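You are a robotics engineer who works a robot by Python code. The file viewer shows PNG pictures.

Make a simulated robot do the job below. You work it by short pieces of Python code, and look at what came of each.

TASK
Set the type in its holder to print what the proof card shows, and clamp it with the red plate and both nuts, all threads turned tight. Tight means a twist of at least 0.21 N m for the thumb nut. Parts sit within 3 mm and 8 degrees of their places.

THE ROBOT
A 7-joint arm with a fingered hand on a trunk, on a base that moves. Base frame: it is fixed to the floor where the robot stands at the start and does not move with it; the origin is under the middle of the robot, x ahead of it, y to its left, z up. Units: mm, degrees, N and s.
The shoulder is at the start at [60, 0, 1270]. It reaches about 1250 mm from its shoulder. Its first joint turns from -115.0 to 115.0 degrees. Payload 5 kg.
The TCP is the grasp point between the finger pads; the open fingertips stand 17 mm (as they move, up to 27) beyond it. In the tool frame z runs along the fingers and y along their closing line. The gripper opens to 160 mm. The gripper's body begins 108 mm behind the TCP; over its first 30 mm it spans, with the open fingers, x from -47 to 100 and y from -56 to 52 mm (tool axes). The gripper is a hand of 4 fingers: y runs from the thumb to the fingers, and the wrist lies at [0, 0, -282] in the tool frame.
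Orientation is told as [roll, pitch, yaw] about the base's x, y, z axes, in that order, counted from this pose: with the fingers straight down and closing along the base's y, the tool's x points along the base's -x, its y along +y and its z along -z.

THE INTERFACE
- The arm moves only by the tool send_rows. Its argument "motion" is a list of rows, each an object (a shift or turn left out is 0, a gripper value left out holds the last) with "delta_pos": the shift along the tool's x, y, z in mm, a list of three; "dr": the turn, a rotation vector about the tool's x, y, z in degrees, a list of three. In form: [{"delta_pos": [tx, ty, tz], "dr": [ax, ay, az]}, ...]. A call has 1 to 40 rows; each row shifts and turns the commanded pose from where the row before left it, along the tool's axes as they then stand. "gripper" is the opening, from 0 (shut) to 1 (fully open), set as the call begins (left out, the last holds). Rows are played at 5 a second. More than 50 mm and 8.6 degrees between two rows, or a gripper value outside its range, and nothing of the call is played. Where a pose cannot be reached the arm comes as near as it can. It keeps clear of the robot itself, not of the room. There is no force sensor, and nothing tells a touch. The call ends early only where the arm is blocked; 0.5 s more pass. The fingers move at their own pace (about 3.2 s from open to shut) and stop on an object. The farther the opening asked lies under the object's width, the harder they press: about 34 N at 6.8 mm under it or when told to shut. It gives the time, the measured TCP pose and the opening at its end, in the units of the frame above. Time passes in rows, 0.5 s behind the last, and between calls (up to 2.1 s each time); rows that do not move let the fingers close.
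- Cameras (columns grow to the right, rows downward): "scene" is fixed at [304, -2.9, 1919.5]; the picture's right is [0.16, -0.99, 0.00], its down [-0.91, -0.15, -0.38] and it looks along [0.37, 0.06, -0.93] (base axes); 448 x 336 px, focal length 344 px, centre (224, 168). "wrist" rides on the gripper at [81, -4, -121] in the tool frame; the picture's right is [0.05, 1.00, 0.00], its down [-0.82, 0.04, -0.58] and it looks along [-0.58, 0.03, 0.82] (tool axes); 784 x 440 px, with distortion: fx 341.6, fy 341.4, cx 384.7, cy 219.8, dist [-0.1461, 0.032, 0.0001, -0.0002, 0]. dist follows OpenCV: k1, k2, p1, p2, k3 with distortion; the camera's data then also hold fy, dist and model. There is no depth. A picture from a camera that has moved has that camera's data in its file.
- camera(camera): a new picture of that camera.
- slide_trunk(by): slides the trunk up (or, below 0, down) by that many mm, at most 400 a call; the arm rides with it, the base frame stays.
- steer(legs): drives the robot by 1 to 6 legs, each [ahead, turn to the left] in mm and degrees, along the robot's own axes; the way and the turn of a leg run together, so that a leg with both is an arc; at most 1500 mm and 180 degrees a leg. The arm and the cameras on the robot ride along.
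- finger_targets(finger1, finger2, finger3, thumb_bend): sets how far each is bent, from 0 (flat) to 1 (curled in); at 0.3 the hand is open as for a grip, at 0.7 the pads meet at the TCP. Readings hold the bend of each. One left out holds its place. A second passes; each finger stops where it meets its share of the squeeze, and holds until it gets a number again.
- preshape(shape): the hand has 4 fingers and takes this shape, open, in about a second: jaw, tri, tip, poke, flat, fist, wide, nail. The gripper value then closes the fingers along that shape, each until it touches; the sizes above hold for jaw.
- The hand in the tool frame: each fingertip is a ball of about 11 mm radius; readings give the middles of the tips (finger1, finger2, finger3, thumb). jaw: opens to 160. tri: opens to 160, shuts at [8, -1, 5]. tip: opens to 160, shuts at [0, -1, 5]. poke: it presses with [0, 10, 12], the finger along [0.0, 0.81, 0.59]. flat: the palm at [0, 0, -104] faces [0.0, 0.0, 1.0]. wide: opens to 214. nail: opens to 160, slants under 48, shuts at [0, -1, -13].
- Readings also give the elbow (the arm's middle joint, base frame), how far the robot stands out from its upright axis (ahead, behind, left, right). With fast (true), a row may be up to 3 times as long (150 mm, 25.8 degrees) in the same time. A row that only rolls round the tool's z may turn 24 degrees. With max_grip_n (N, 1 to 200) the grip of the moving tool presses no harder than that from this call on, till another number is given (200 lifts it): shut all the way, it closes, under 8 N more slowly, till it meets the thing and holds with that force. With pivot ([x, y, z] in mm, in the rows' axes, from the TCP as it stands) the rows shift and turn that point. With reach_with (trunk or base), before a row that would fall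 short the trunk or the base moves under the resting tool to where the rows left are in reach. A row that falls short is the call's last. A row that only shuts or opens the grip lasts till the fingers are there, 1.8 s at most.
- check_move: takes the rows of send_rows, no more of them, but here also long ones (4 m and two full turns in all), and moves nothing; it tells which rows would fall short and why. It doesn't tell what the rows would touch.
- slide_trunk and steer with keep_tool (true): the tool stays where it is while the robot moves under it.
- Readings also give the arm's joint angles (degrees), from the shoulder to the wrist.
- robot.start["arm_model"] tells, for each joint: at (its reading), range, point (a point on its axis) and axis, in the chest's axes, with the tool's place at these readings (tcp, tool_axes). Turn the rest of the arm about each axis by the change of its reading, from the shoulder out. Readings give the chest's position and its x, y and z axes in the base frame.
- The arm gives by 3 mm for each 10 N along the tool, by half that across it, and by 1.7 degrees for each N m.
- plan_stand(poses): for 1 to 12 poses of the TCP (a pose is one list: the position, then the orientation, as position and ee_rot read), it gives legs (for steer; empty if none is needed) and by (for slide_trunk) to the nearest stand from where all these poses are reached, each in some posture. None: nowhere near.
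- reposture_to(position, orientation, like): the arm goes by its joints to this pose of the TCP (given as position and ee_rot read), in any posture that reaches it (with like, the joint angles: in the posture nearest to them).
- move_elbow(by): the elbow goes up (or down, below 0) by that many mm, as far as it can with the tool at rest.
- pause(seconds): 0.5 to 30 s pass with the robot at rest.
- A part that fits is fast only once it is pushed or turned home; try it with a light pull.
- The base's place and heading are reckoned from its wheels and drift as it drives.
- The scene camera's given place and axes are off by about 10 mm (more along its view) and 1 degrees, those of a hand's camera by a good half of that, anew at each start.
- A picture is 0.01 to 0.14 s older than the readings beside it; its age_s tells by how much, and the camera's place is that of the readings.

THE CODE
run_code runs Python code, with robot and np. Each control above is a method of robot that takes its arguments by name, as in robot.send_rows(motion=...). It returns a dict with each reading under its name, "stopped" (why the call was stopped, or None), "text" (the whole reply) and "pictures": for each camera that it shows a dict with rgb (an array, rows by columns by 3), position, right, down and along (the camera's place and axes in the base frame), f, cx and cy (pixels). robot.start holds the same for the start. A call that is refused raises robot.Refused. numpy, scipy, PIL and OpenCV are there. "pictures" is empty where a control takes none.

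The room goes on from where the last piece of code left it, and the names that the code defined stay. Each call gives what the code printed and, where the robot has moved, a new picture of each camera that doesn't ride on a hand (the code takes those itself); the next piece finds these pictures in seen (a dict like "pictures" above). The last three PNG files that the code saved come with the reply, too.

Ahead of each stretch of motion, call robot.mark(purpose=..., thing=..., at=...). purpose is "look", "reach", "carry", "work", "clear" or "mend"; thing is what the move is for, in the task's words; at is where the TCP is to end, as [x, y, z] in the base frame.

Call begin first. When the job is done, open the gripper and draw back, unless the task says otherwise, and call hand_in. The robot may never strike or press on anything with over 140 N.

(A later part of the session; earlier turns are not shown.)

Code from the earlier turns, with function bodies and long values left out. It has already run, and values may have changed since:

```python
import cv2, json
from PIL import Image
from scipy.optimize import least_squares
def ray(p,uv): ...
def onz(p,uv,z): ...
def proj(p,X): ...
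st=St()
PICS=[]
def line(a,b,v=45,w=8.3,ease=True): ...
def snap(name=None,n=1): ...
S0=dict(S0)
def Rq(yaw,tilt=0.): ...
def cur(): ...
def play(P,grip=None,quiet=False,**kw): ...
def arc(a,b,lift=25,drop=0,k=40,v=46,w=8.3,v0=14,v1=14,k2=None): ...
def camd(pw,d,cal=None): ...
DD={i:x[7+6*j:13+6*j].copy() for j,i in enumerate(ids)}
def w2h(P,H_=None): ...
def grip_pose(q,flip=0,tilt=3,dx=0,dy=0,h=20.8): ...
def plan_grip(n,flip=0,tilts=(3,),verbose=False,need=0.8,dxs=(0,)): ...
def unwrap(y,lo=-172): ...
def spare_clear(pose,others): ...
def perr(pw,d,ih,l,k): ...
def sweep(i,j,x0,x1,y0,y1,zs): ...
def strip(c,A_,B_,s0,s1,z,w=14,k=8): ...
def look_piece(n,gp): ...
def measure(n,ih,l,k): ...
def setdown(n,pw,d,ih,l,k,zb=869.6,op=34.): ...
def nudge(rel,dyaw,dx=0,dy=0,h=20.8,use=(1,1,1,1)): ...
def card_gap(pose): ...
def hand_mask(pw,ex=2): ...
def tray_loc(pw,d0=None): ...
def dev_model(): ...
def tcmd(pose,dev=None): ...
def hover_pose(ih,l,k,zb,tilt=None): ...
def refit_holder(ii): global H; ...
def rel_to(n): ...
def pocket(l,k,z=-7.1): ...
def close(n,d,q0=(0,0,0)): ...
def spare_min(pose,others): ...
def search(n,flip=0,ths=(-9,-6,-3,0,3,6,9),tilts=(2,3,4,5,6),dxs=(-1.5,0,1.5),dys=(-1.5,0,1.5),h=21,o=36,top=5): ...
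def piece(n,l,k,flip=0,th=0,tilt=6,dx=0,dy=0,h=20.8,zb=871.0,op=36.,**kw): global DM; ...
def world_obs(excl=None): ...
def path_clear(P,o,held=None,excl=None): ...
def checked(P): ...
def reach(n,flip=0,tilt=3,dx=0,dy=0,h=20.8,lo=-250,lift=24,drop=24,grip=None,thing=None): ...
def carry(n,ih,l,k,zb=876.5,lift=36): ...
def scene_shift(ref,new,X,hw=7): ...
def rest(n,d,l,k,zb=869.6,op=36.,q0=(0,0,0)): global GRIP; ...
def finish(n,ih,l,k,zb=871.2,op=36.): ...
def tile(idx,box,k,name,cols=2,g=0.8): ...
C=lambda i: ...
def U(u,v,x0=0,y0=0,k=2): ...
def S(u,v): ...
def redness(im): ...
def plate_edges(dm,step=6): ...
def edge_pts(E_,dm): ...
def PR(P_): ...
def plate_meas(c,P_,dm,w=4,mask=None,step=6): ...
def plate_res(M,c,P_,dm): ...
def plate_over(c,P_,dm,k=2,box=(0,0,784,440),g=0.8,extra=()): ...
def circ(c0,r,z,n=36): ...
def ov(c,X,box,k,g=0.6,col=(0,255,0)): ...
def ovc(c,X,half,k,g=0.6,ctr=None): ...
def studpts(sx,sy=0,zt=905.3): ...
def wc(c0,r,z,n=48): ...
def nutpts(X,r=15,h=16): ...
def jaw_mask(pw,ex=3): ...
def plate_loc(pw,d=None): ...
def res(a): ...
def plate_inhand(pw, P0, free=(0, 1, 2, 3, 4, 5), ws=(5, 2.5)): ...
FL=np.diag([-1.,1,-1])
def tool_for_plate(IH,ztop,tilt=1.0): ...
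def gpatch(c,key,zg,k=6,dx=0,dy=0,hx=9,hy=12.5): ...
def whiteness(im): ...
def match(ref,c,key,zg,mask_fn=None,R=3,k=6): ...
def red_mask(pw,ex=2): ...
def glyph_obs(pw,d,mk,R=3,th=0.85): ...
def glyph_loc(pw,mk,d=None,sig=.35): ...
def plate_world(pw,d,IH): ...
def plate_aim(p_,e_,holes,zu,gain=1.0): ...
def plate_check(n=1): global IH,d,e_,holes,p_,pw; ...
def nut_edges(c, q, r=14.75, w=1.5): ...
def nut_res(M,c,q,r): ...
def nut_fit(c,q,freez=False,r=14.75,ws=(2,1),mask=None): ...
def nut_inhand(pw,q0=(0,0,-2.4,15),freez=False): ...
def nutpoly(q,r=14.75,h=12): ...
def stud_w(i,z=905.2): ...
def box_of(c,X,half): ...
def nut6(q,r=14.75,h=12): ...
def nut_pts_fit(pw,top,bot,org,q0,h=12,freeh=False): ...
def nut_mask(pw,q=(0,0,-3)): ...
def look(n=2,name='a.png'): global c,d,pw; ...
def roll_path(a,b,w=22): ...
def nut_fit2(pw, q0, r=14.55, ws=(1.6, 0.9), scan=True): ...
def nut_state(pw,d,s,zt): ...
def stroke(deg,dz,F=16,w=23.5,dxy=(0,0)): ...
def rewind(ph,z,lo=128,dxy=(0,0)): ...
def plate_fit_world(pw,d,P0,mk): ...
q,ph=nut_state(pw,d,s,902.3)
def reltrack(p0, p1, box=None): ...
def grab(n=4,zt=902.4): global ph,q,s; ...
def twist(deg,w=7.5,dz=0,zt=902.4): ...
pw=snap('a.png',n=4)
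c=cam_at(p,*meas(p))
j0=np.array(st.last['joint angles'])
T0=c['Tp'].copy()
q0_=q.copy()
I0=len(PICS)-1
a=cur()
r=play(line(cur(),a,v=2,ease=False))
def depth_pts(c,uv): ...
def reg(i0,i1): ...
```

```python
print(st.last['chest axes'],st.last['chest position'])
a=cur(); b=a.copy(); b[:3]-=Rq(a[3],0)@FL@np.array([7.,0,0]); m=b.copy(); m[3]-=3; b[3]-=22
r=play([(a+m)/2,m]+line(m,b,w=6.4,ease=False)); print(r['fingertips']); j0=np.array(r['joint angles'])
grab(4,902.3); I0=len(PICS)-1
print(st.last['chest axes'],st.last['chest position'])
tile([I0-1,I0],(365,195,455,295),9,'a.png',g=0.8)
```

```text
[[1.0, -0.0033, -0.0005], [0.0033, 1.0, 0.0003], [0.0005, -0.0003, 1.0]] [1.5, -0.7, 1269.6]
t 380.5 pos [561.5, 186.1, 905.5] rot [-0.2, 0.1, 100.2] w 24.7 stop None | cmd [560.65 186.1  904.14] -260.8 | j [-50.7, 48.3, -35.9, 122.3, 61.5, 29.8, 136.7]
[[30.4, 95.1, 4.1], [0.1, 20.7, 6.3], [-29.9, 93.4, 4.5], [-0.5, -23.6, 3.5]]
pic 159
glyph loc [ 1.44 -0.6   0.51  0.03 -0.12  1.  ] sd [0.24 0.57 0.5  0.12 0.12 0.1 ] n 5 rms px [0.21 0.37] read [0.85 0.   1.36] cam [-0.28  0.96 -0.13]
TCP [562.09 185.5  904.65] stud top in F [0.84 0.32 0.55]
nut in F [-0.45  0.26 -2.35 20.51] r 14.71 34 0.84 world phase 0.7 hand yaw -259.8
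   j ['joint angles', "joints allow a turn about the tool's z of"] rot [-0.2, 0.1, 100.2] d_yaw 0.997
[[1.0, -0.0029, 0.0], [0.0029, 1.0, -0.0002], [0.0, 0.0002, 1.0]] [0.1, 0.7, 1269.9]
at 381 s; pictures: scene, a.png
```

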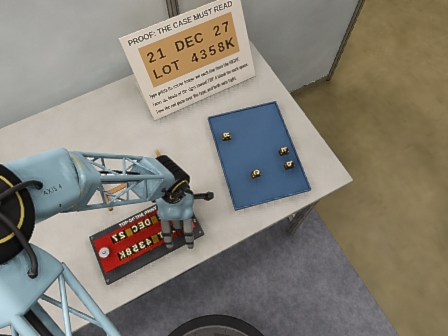

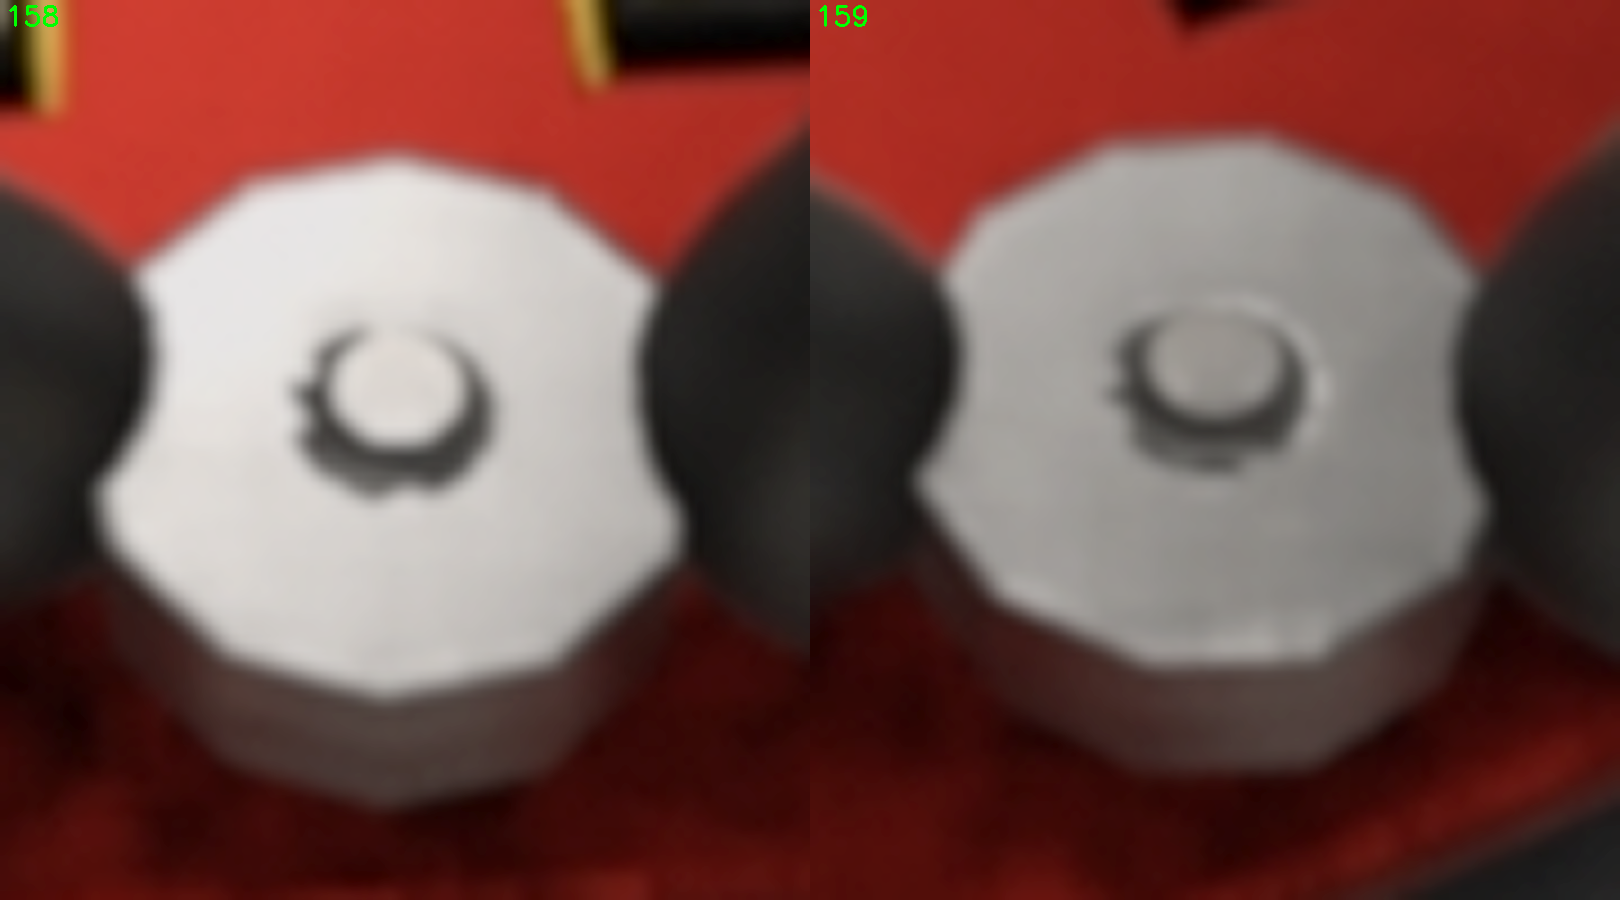

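```python
SI=0
tg=np.r_[406.3,382.3,906.3,-211.,0]
P=arc(cur(),tg,lift=24,drop=24,k=22,k2=22,v0=9,v1=8); P=[cur()]+P[:-1]+line(P[-2],P[-1],v=5,ease=False); print(np.round(P,1)); checked(P)
robot.mark(purpose='reach',thing='thumb nut',at=[float(v) for v in stud_w(0,905.0)])
play(P,grip=39/160); grab(4,902.4)
tile([129,len(PICS)-1],(365,195,455,295),9,'a.png',g=0.8)
Image.fromarray(pw['rgb'][::-1,::-1]).resize((1568,880),Image.BICUBIC).save('b.png')
```

```text
[[ 560.6  186.1  904.1 -260.8    0. ]
 [ 560.6  186.1  916.3 -260.8    0. ]
 [ 555.6  192.5  934.6 -257.3    0. ]
 [ 534.3  219.6  941.3 -250.     0. ]
 [ 506.9  254.4  944.7 -242.2    0. ]
 [ 478.9  290.   945.8 -234.7    0. ]
 [ 450.9  325.6  944.8 -227.     0. ]
 [ 426.6  356.5  941.6 -219.9    0. ]
 [ 408.7  379.2  934.8 -213.2    0. ]
 [ 406.3  382.3  916.7 -211.     0. ]
 [ 406.3  382.3  913.3 -211.     0. ]
 [ 406.3  382.3  909.8 -211.     0. ]
 [ 406.3  382.3  906.3 -211.     0. ]]
t 384.3 pos [405.1, 381.8, 909.0] rot [-0.3, -0.1, 149.0] w 39.8 stop None | cmd [406.3 382.3 906.3] -211.0 | j [-69.4, 43.3, -25.0, 125.1, 51.1, 21.9, 122.6]
pic 160
glyph loc [ 0.1  -0.17  0.98  0.26 -0.03  0.01] sd [0.12 0.1  0.3  0.12 0.11 0.09] n 5 rms px [0.15 0.4 ] read [-1.2 -0.5  2.7] cam [-0.32  1.36  1.24]
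TCP [406.4  382.13 907.28] stud top in F [-0.11 -1.64 -2.09]
nut in F [-1.46 -1.49 -4.88 16.12] r 14.46 48 0.63 world phase 15.1 hand yaw -210.99
   j ['joint angles', "joints allow a turn about the tool's z of"] rot [-0.3, -0.1, 149.0] d_yaw 0.007
at 384 s; pictures: scene, a.png, b.png
```

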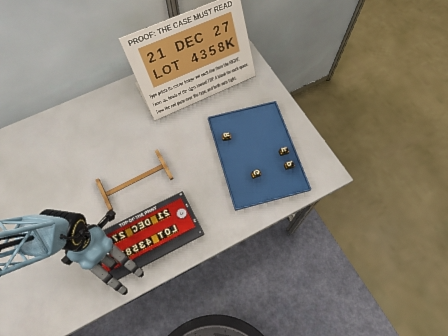

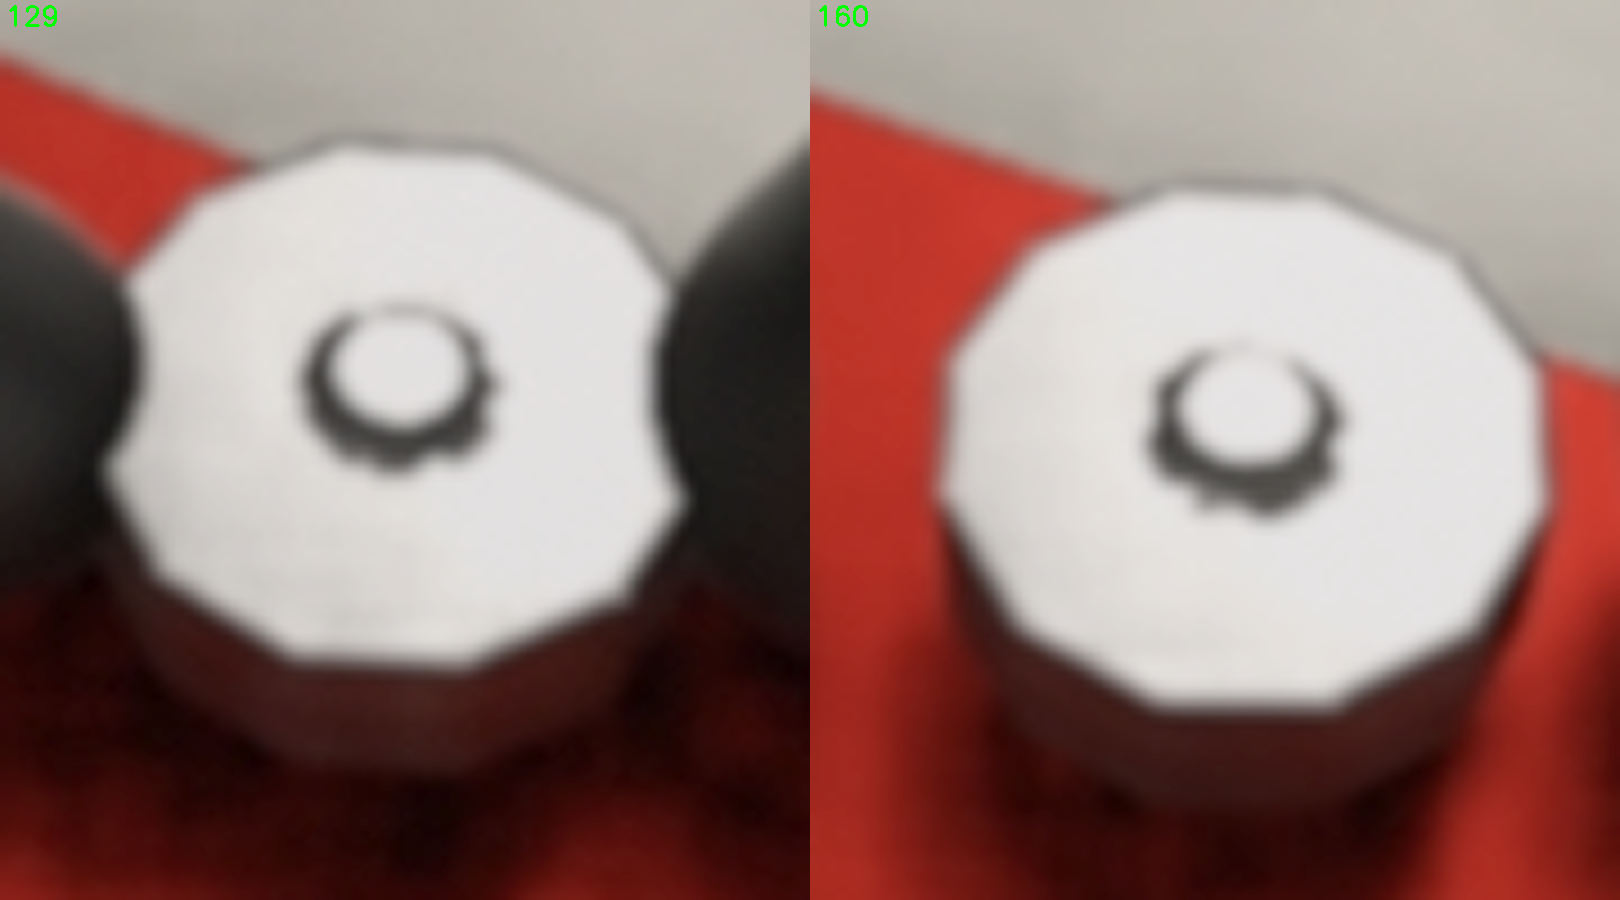

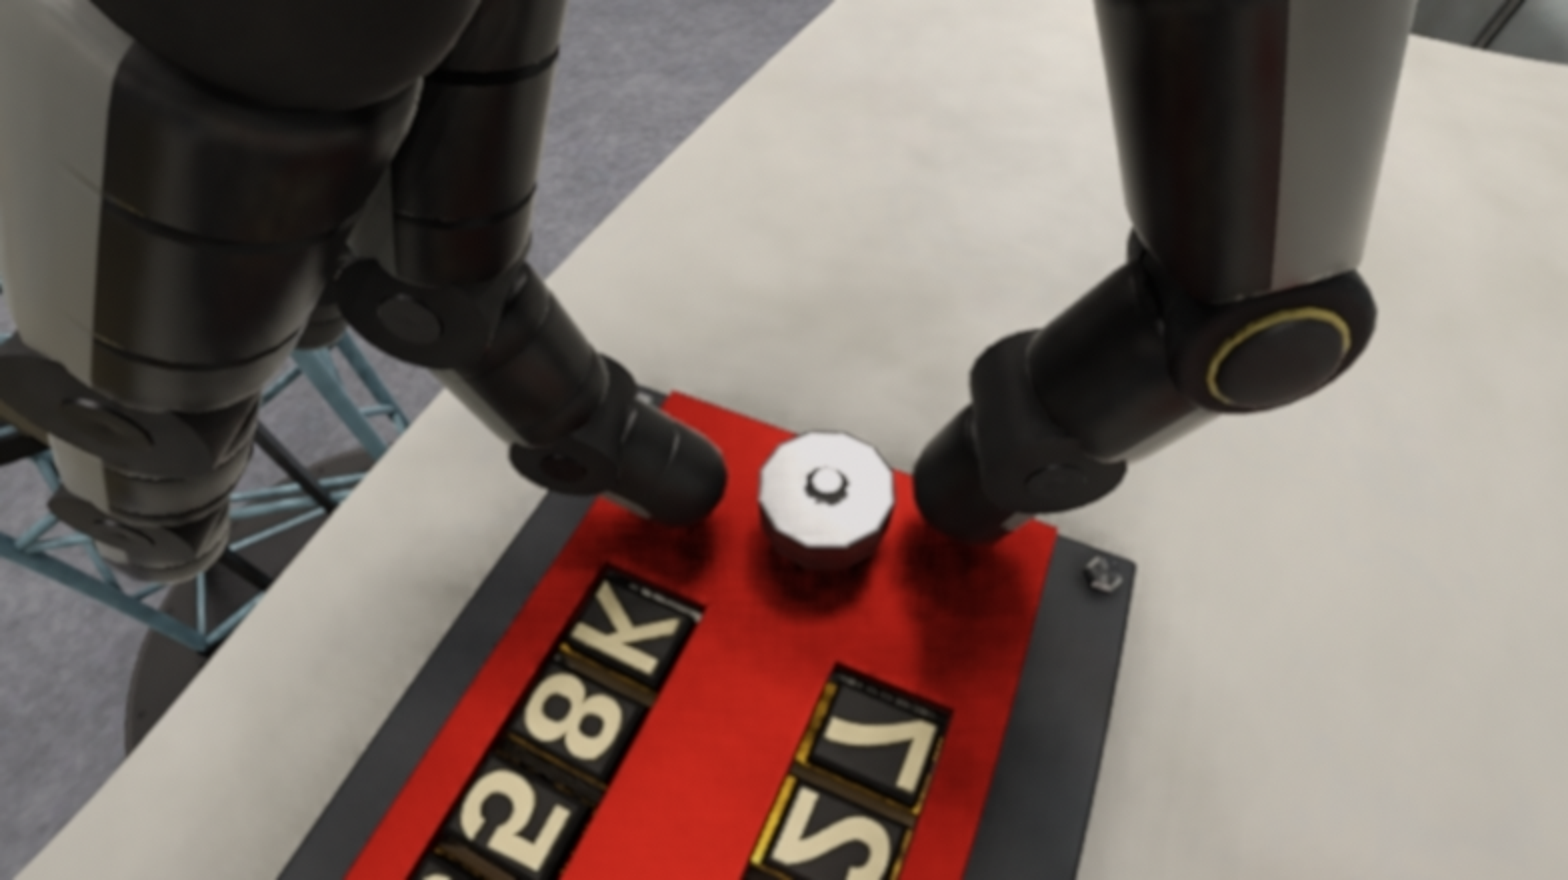

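```python
robot.mark(purpose='work',thing='thumb nut',at=[float(v) for v in stud_w(0,905.0)])
a=cur(); a[:3]+=Rq(a[3],0)@FL@np.array([-1.0,-1.4,-2.3]); play([a])
r=play([cur()],grip=0.0,max_grip_n=30); print(r['fingertips']); grab(4,902.4)
twist(8,w=4,zt=902.4)
```

```text
t 385.0 pos [407.1, 382.8, 907.3] rot [-0.3, -0.2, 149.0] w 39.8 stop None | cmd [407.88 382.98 904.  ] -211.0 | j [-69.2, 43.6, -24.8, 124.8, 51.1, 21.9, 122.5]
t 386.5 pos [406.8, 383.3, 905.5] rot [-0.3, -0.2, 149.0] w 26.3 stop None | cmd [407.88 382.98 904.  ] -211.0 | j [-69.2, 43.7, -24.8, 124.7, 51.1, 22.0, 122.6]
[[30.4, 111.2, -5.2], [-0.4, 22.1, 5.1], [-29.7, 110.4, -3.3], [-0.3, -24.4, 3.7]]
pic 161
glyph loc [ 0.73  0.17  0.69  0.17 -0.09 -0.03] sd [0.13 0.1  0.31 0.12 0.12 0.09] n 5 rms px [0.22 0.41] read [-1.08  0.32  1.5 ] cam [0.69 1.57 1.97]
TCP [408.61 383.15 904.69] stud top in F [1.26 0.36 0.52]
nut in F [-0.14  0.51 -2.29 16.59] r 14.48 36 0.72 world phase 15.6 hand yaw -211.03
   j ['joint angles', "joints allow a turn about the tool's z of"] rot [-0.3, -0.2, 149.0] d_yaw -0.029
t 387.3 pos [409.1, 383.0, 905.9] rot [0.0, -0.1, 141.1] w 25.3 stop None | cmd [407.88 382.98 904.  ] -219.0 | j [-70.8, 44.2, -26.8, 124.6, 53.1, 23.3, 128.8]
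[[29.7, 95.1, 4.7], [-0.4, 22.1, 5.1], [-29.9, 102.9, 1.4], [-0.3, -24.4, 3.7]]
pic 162
glyph loc [ 1.22 -0.49  0.71  0.07  0.    0.12] sd [0.13 0.11 0.29 0.12 0.11 0.1 ] n 5 rms px [0.21 0.52] read [1.22 0.02 1.9 ] cam [2.06 0.63 0.94]
TCP [409.1  382.5  904.71] stud top in F [1.99 0.33 0.49]
nut in F [ 0.56  0.37 -2.31 24.05] r 14.44 36 0.74 world phase 15.2 hand yaw -218.88
   j ['joint angles', "joints allow a turn about the tool's z of"] rot [0.0, -0.1, 141.1] d_yaw 0.121
at 387 s; pictures: scene, a.png
```

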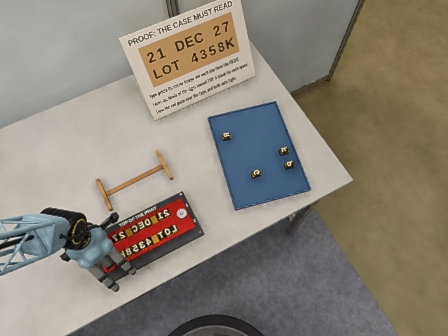

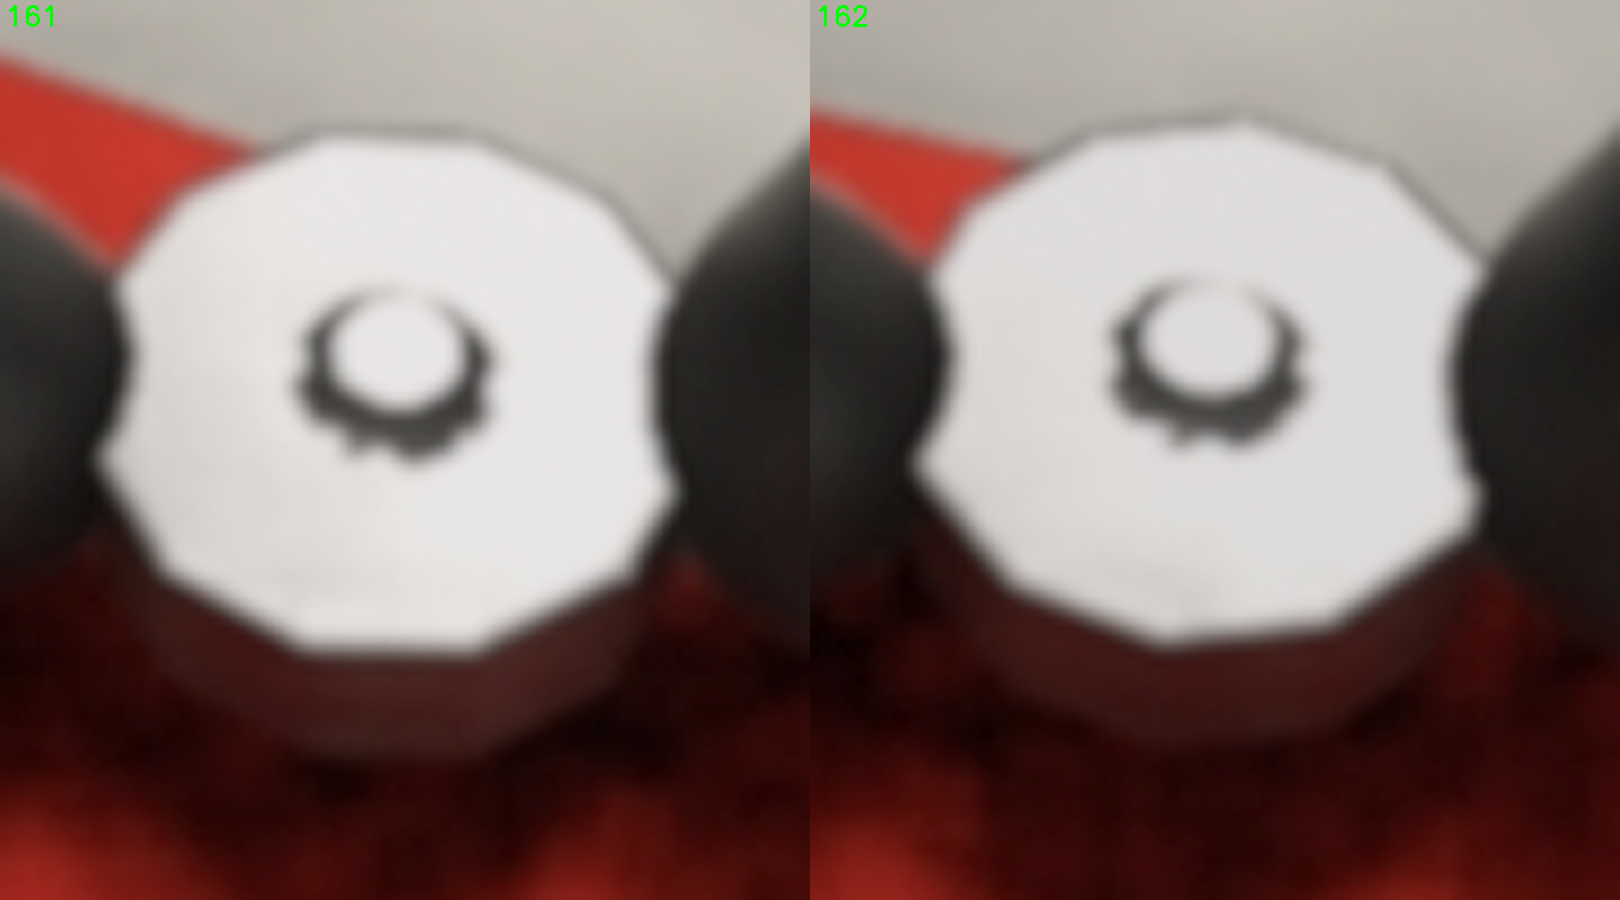

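```python
a=cur(); a[3]-=28; checked([a])
a=cur(); b=a.copy(); b[3]-=27.5; b[:3]+=Rq(a[3],0)@FL@np.array([0.5,0,0]); I0=len(PICS)-1
r=play(line(a,b,w=5.6,ease=False)); print(r['fingertips'])
grab(4,902.4); tile([I0,len(PICS)-1],(365,195,455,295),9,'a.png',g=0.8)
```

```text
t 388.8 pos [407.6, 383.6, 906.0] rot [0.1, -0.2, 114.3] w 24.6 stop None | cmd [407.49 383.3  904.  ] -246.5 | j [-75.4, 46.0, -32.4, 124.5, 59.7, 26.7, 150.6]
[[29.7, 95.1, 4.7], [-0.3, 22.0, 6.1], [-29.5, 100.0, 2.7], [0.2, -23.5, 3.0]]
pic 163
glyph loc [ 1.09 -0.05  1.61  0.14  0.17  0.78] sd [0.12 0.13 0.35 0.12 0.12 0.11] n 4 rms px [0.25 0.33] read [0.11 0.3  2.  ] cam [1.66 0.73 2.  ]
TCP [408.58 383.25 905.61] stud top in F [ 0.73  1.02 -0.41]
nut in F [-0.73  0.72 -3.21 20.92] r 14.47 36 0.8 world phase 15.2 hand yaw -245.72
   j ['joint angles', "joints allow a turn about the tool's z of"] rot [0.1, -0.2, 114.3] d_yaw 0.779
at 389 s; pictures: scene, a.png
```

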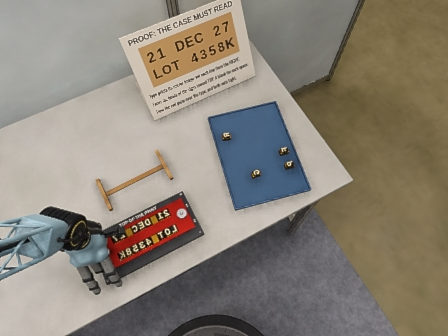

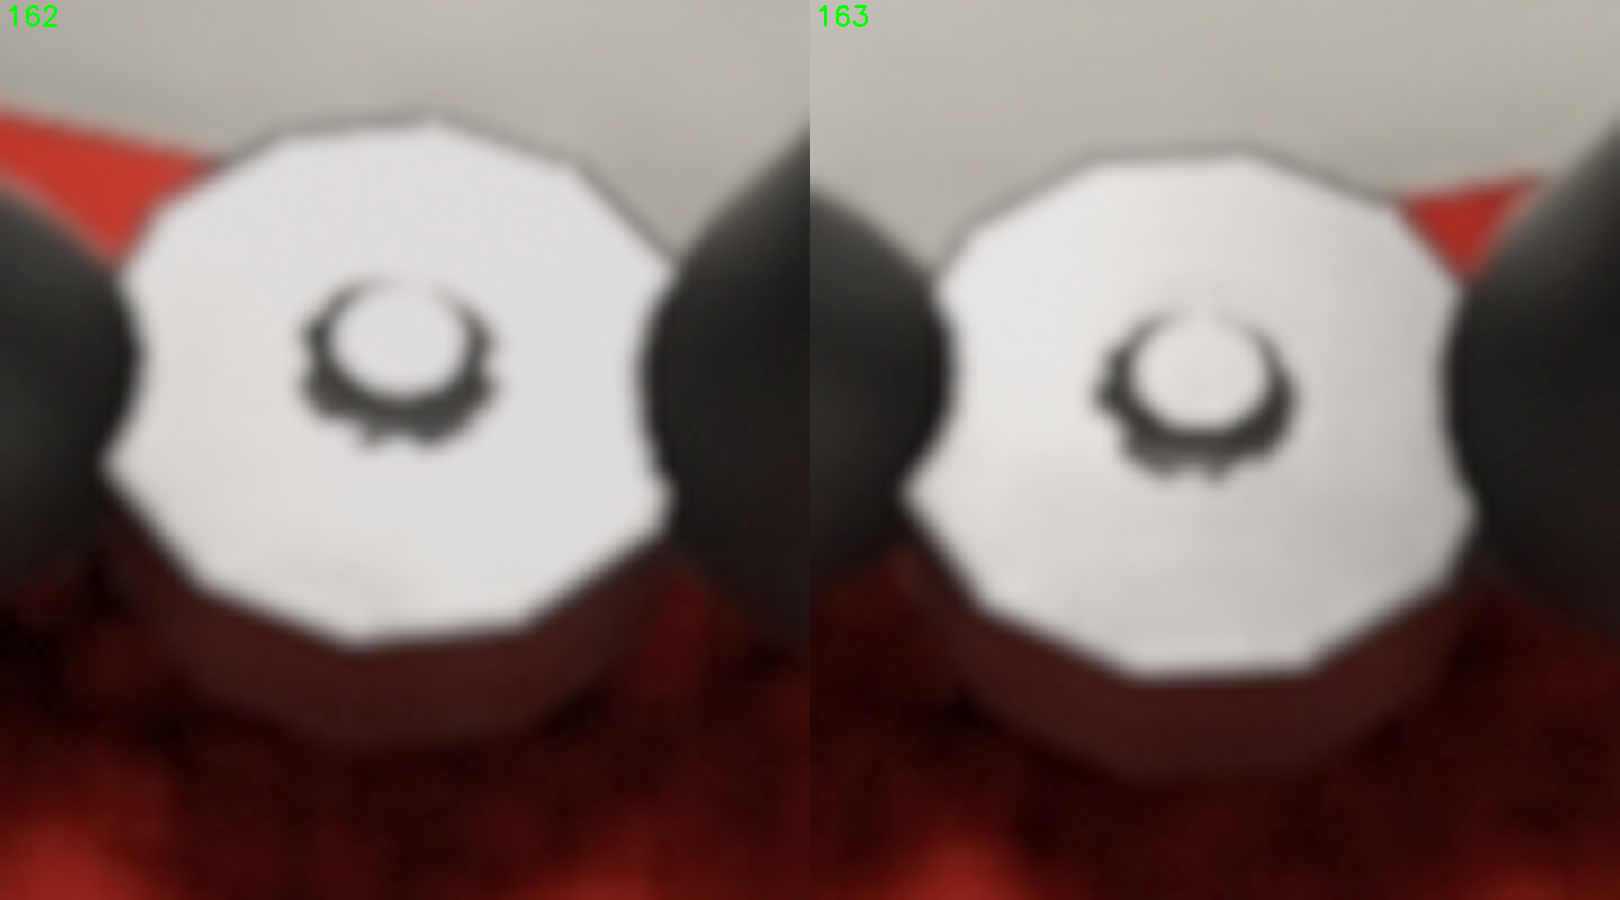

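```python
robot.mark(purpose='clear',thing='thumb nut',at=[380.,420.,1060.])
j0=np.array(st.last['joint angles'])
r=play([cur()],grip=40/160); print('joint change',np.array(r['joint angles'])-j0)
grab(4,902.4); reg(len(PICS)-2,len(PICS)-1)
tg=np.r_[385.,425.,1060.,-232.,0]
P=arc(cur(),tg,lift=40,drop=0,k=45,k2=0,v=42,v0=10,v1=14); print(np.round(P,1)); checked(P)
play(P,grip=0.5)
pw=snap('a.png',n=4)
SC5=np.clip(np.mean([robot.camera(camera='scene')['pictures']['scene']['rgb'].astype(np.float32) for i in range(8)],0)+.5,0,255).astype(np.uint8)
Image.fromarray(cv2.resize(SC5[140:300,70:230],None,fx=8,fy=8,interpolation=cv2.INTER_CUBIC)).save('b.png')
s0=S0['rgb'] if isinstance(S0,dict) else S0
Image.fromarray(np.hstack([cv2.resize(x_[0:240,100:340],None,fx=3.3,fy=3.3,interpolation=cv2.INTER_CUBIC) for x_ in(s0,SC5)])).save('c.png')
```

```text
t 390.3 pos [407.6, 383.7, 905.8] rot [0.1, -0.2, 113.2] w 42.2 stop None | cmd [407.49 383.3  904.  ] -246.5 | j [-75.5, 46.1, -32.4, 124.6, 60.0, 26.7, 151.2]
joint change [-0.1  0.1  0.   0.1  0.3  0.   0.6]
pic 164
glyph loc [ 1.1   0.06  1.41  0.17  0.07 -0.17] sd [0.12 0.13 0.34 0.12 0.11 0.13] n 4 rms px [0.21 0.32] read [0.11 0.4  1.8 ] cam [1.69 1.47 1.68]
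TCP [408.59 383.36 905.41] stud top in F [ 0.62  1.1  -0.22]
nut in F [-0.85  0.81 -3.01 21.21] r 14.48 48 0.64 world phase 14.5 hand yaw -246.67
   j ['joint angles', "joints allow a turn about the tool's z of"] rot [0.1, -0.2, 113.2] d_yaw -0.17
163 164 n 140 change of deviation [0.026, 0.134, -0.216, -0.03, -0.084, -0.96] sd yaw 0.011 mad 0.13
[[ 407.5  383.3  915.5 -246.5    0. ]
 [ 407.5  383.3  937.1 -246.5    0. ]
 [ 405.8  386.4  968.5 -244.7    0. ]
 [ 399.8  397.6 1003.4 -241.2    0. ]
 [ 393.4  409.4 1030.2 -237.7    0. ]
 [ 388.3  418.9 1048.9 -234.8    0. ]
 [ 385.   425.  1060.  -232.     0. ]]
t 392.9 pos [385.9, 424.8, 1060.7] rot [-0.3, -0.1, 128.0] w 78.0 stop None | cmd [ 385.  425. 1060.] -232.0 | j [-91.6, 33.1, -47.4, 122.6, 38.9, 40.0, 159.7]
pic 165
at 393 s; pictures: scene, a.png, b.png, c.png
```

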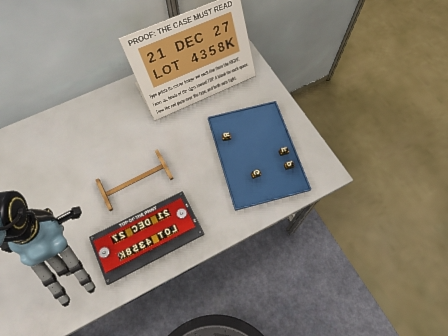

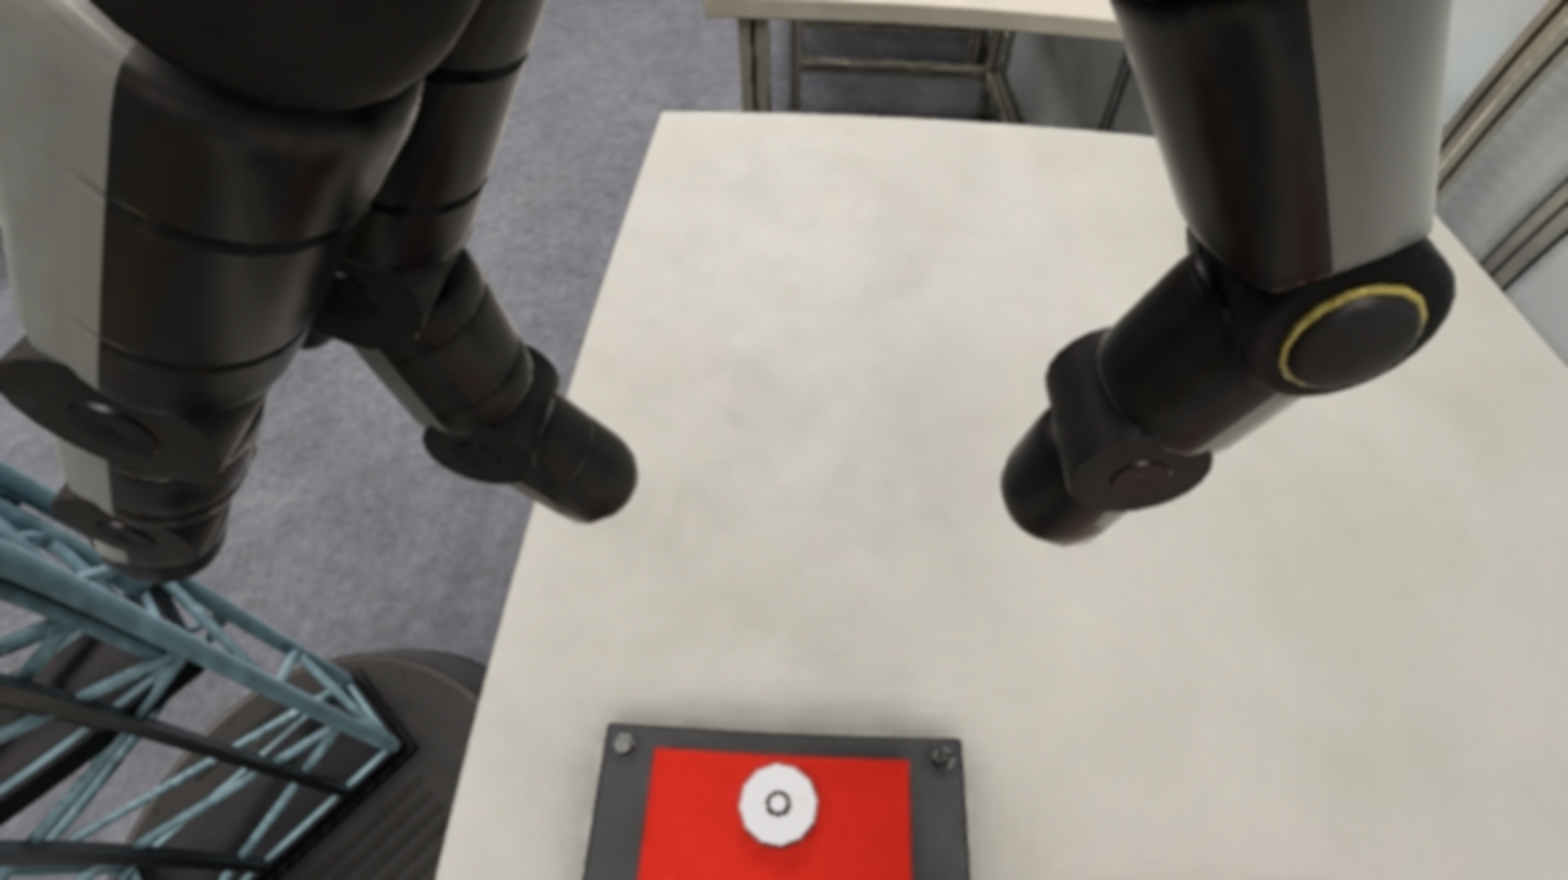

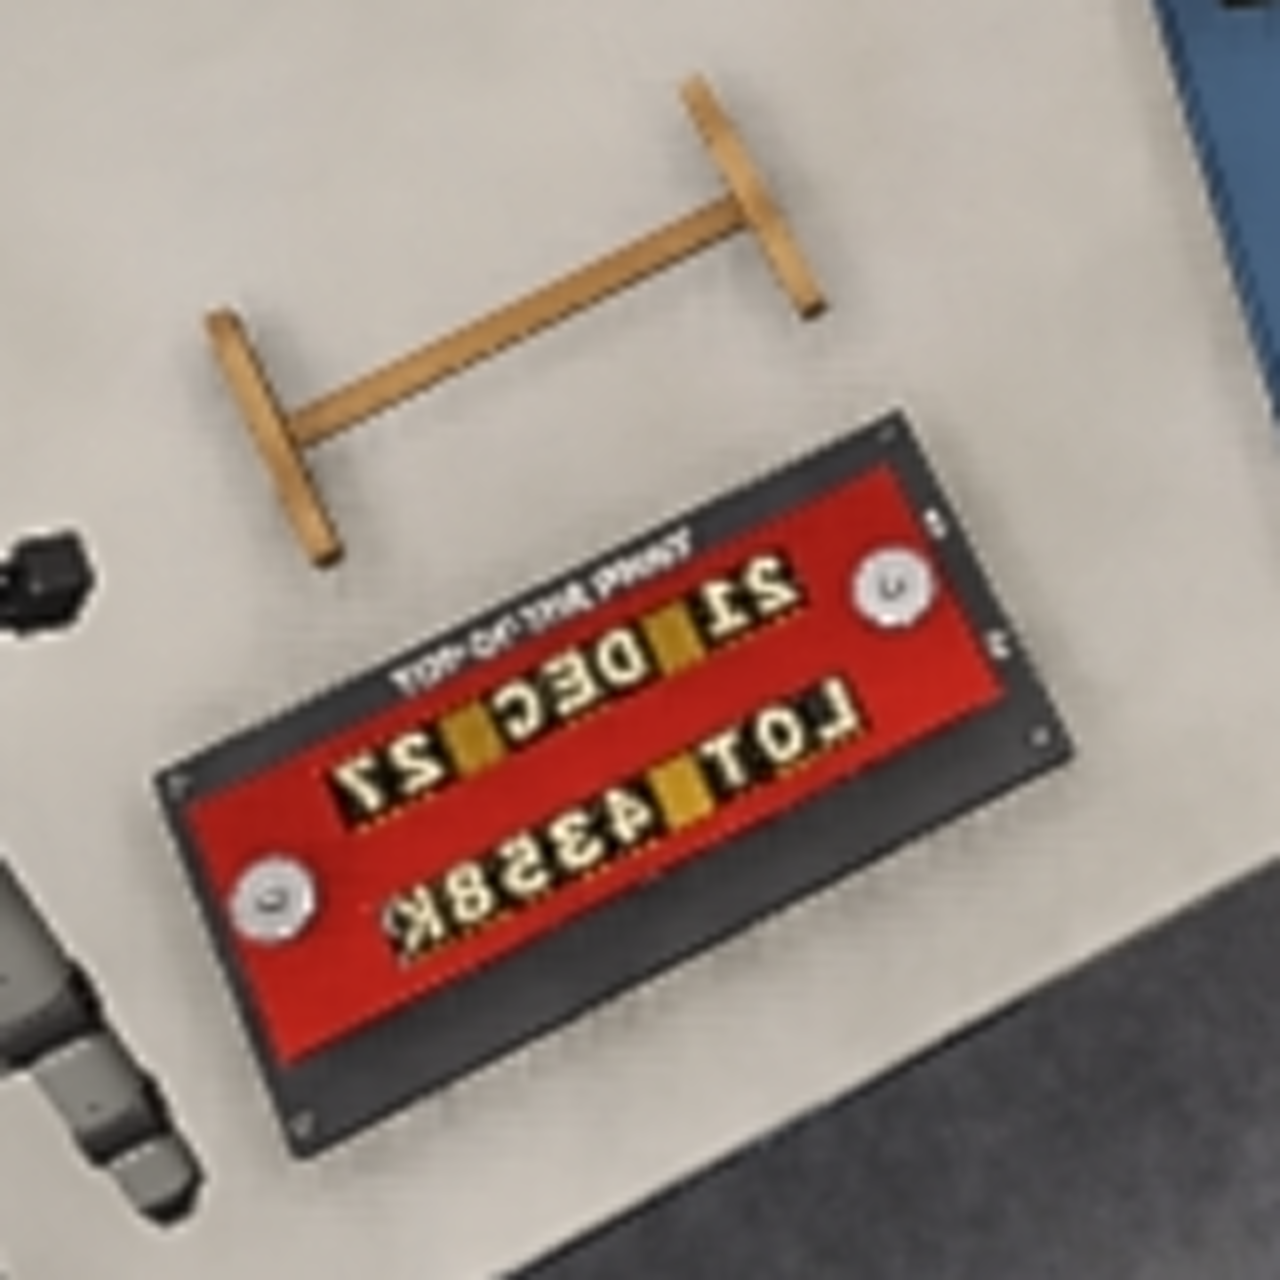

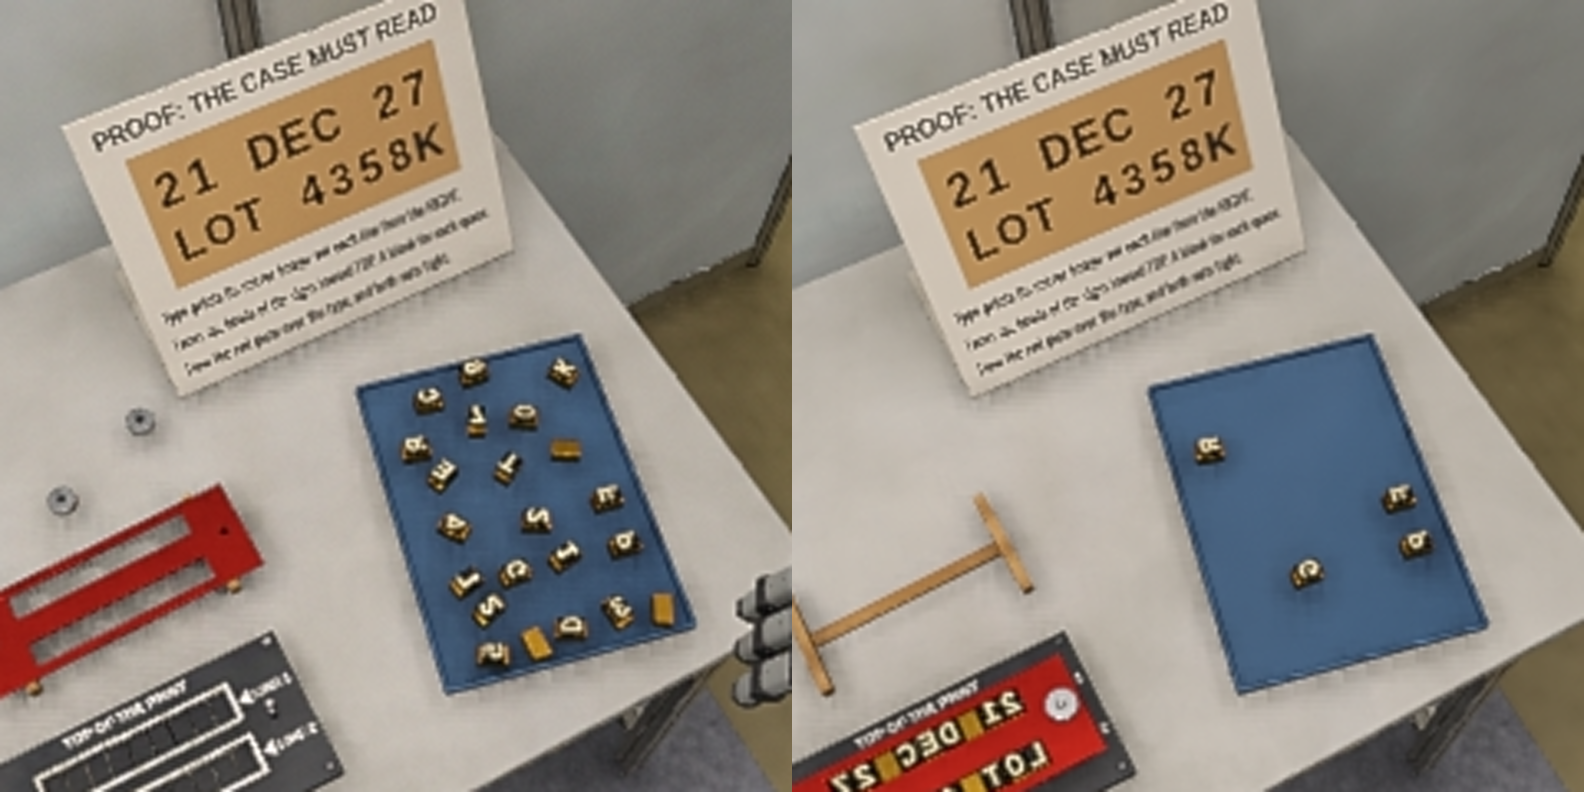

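Request:
hand_in()

```text
Handed in.
```

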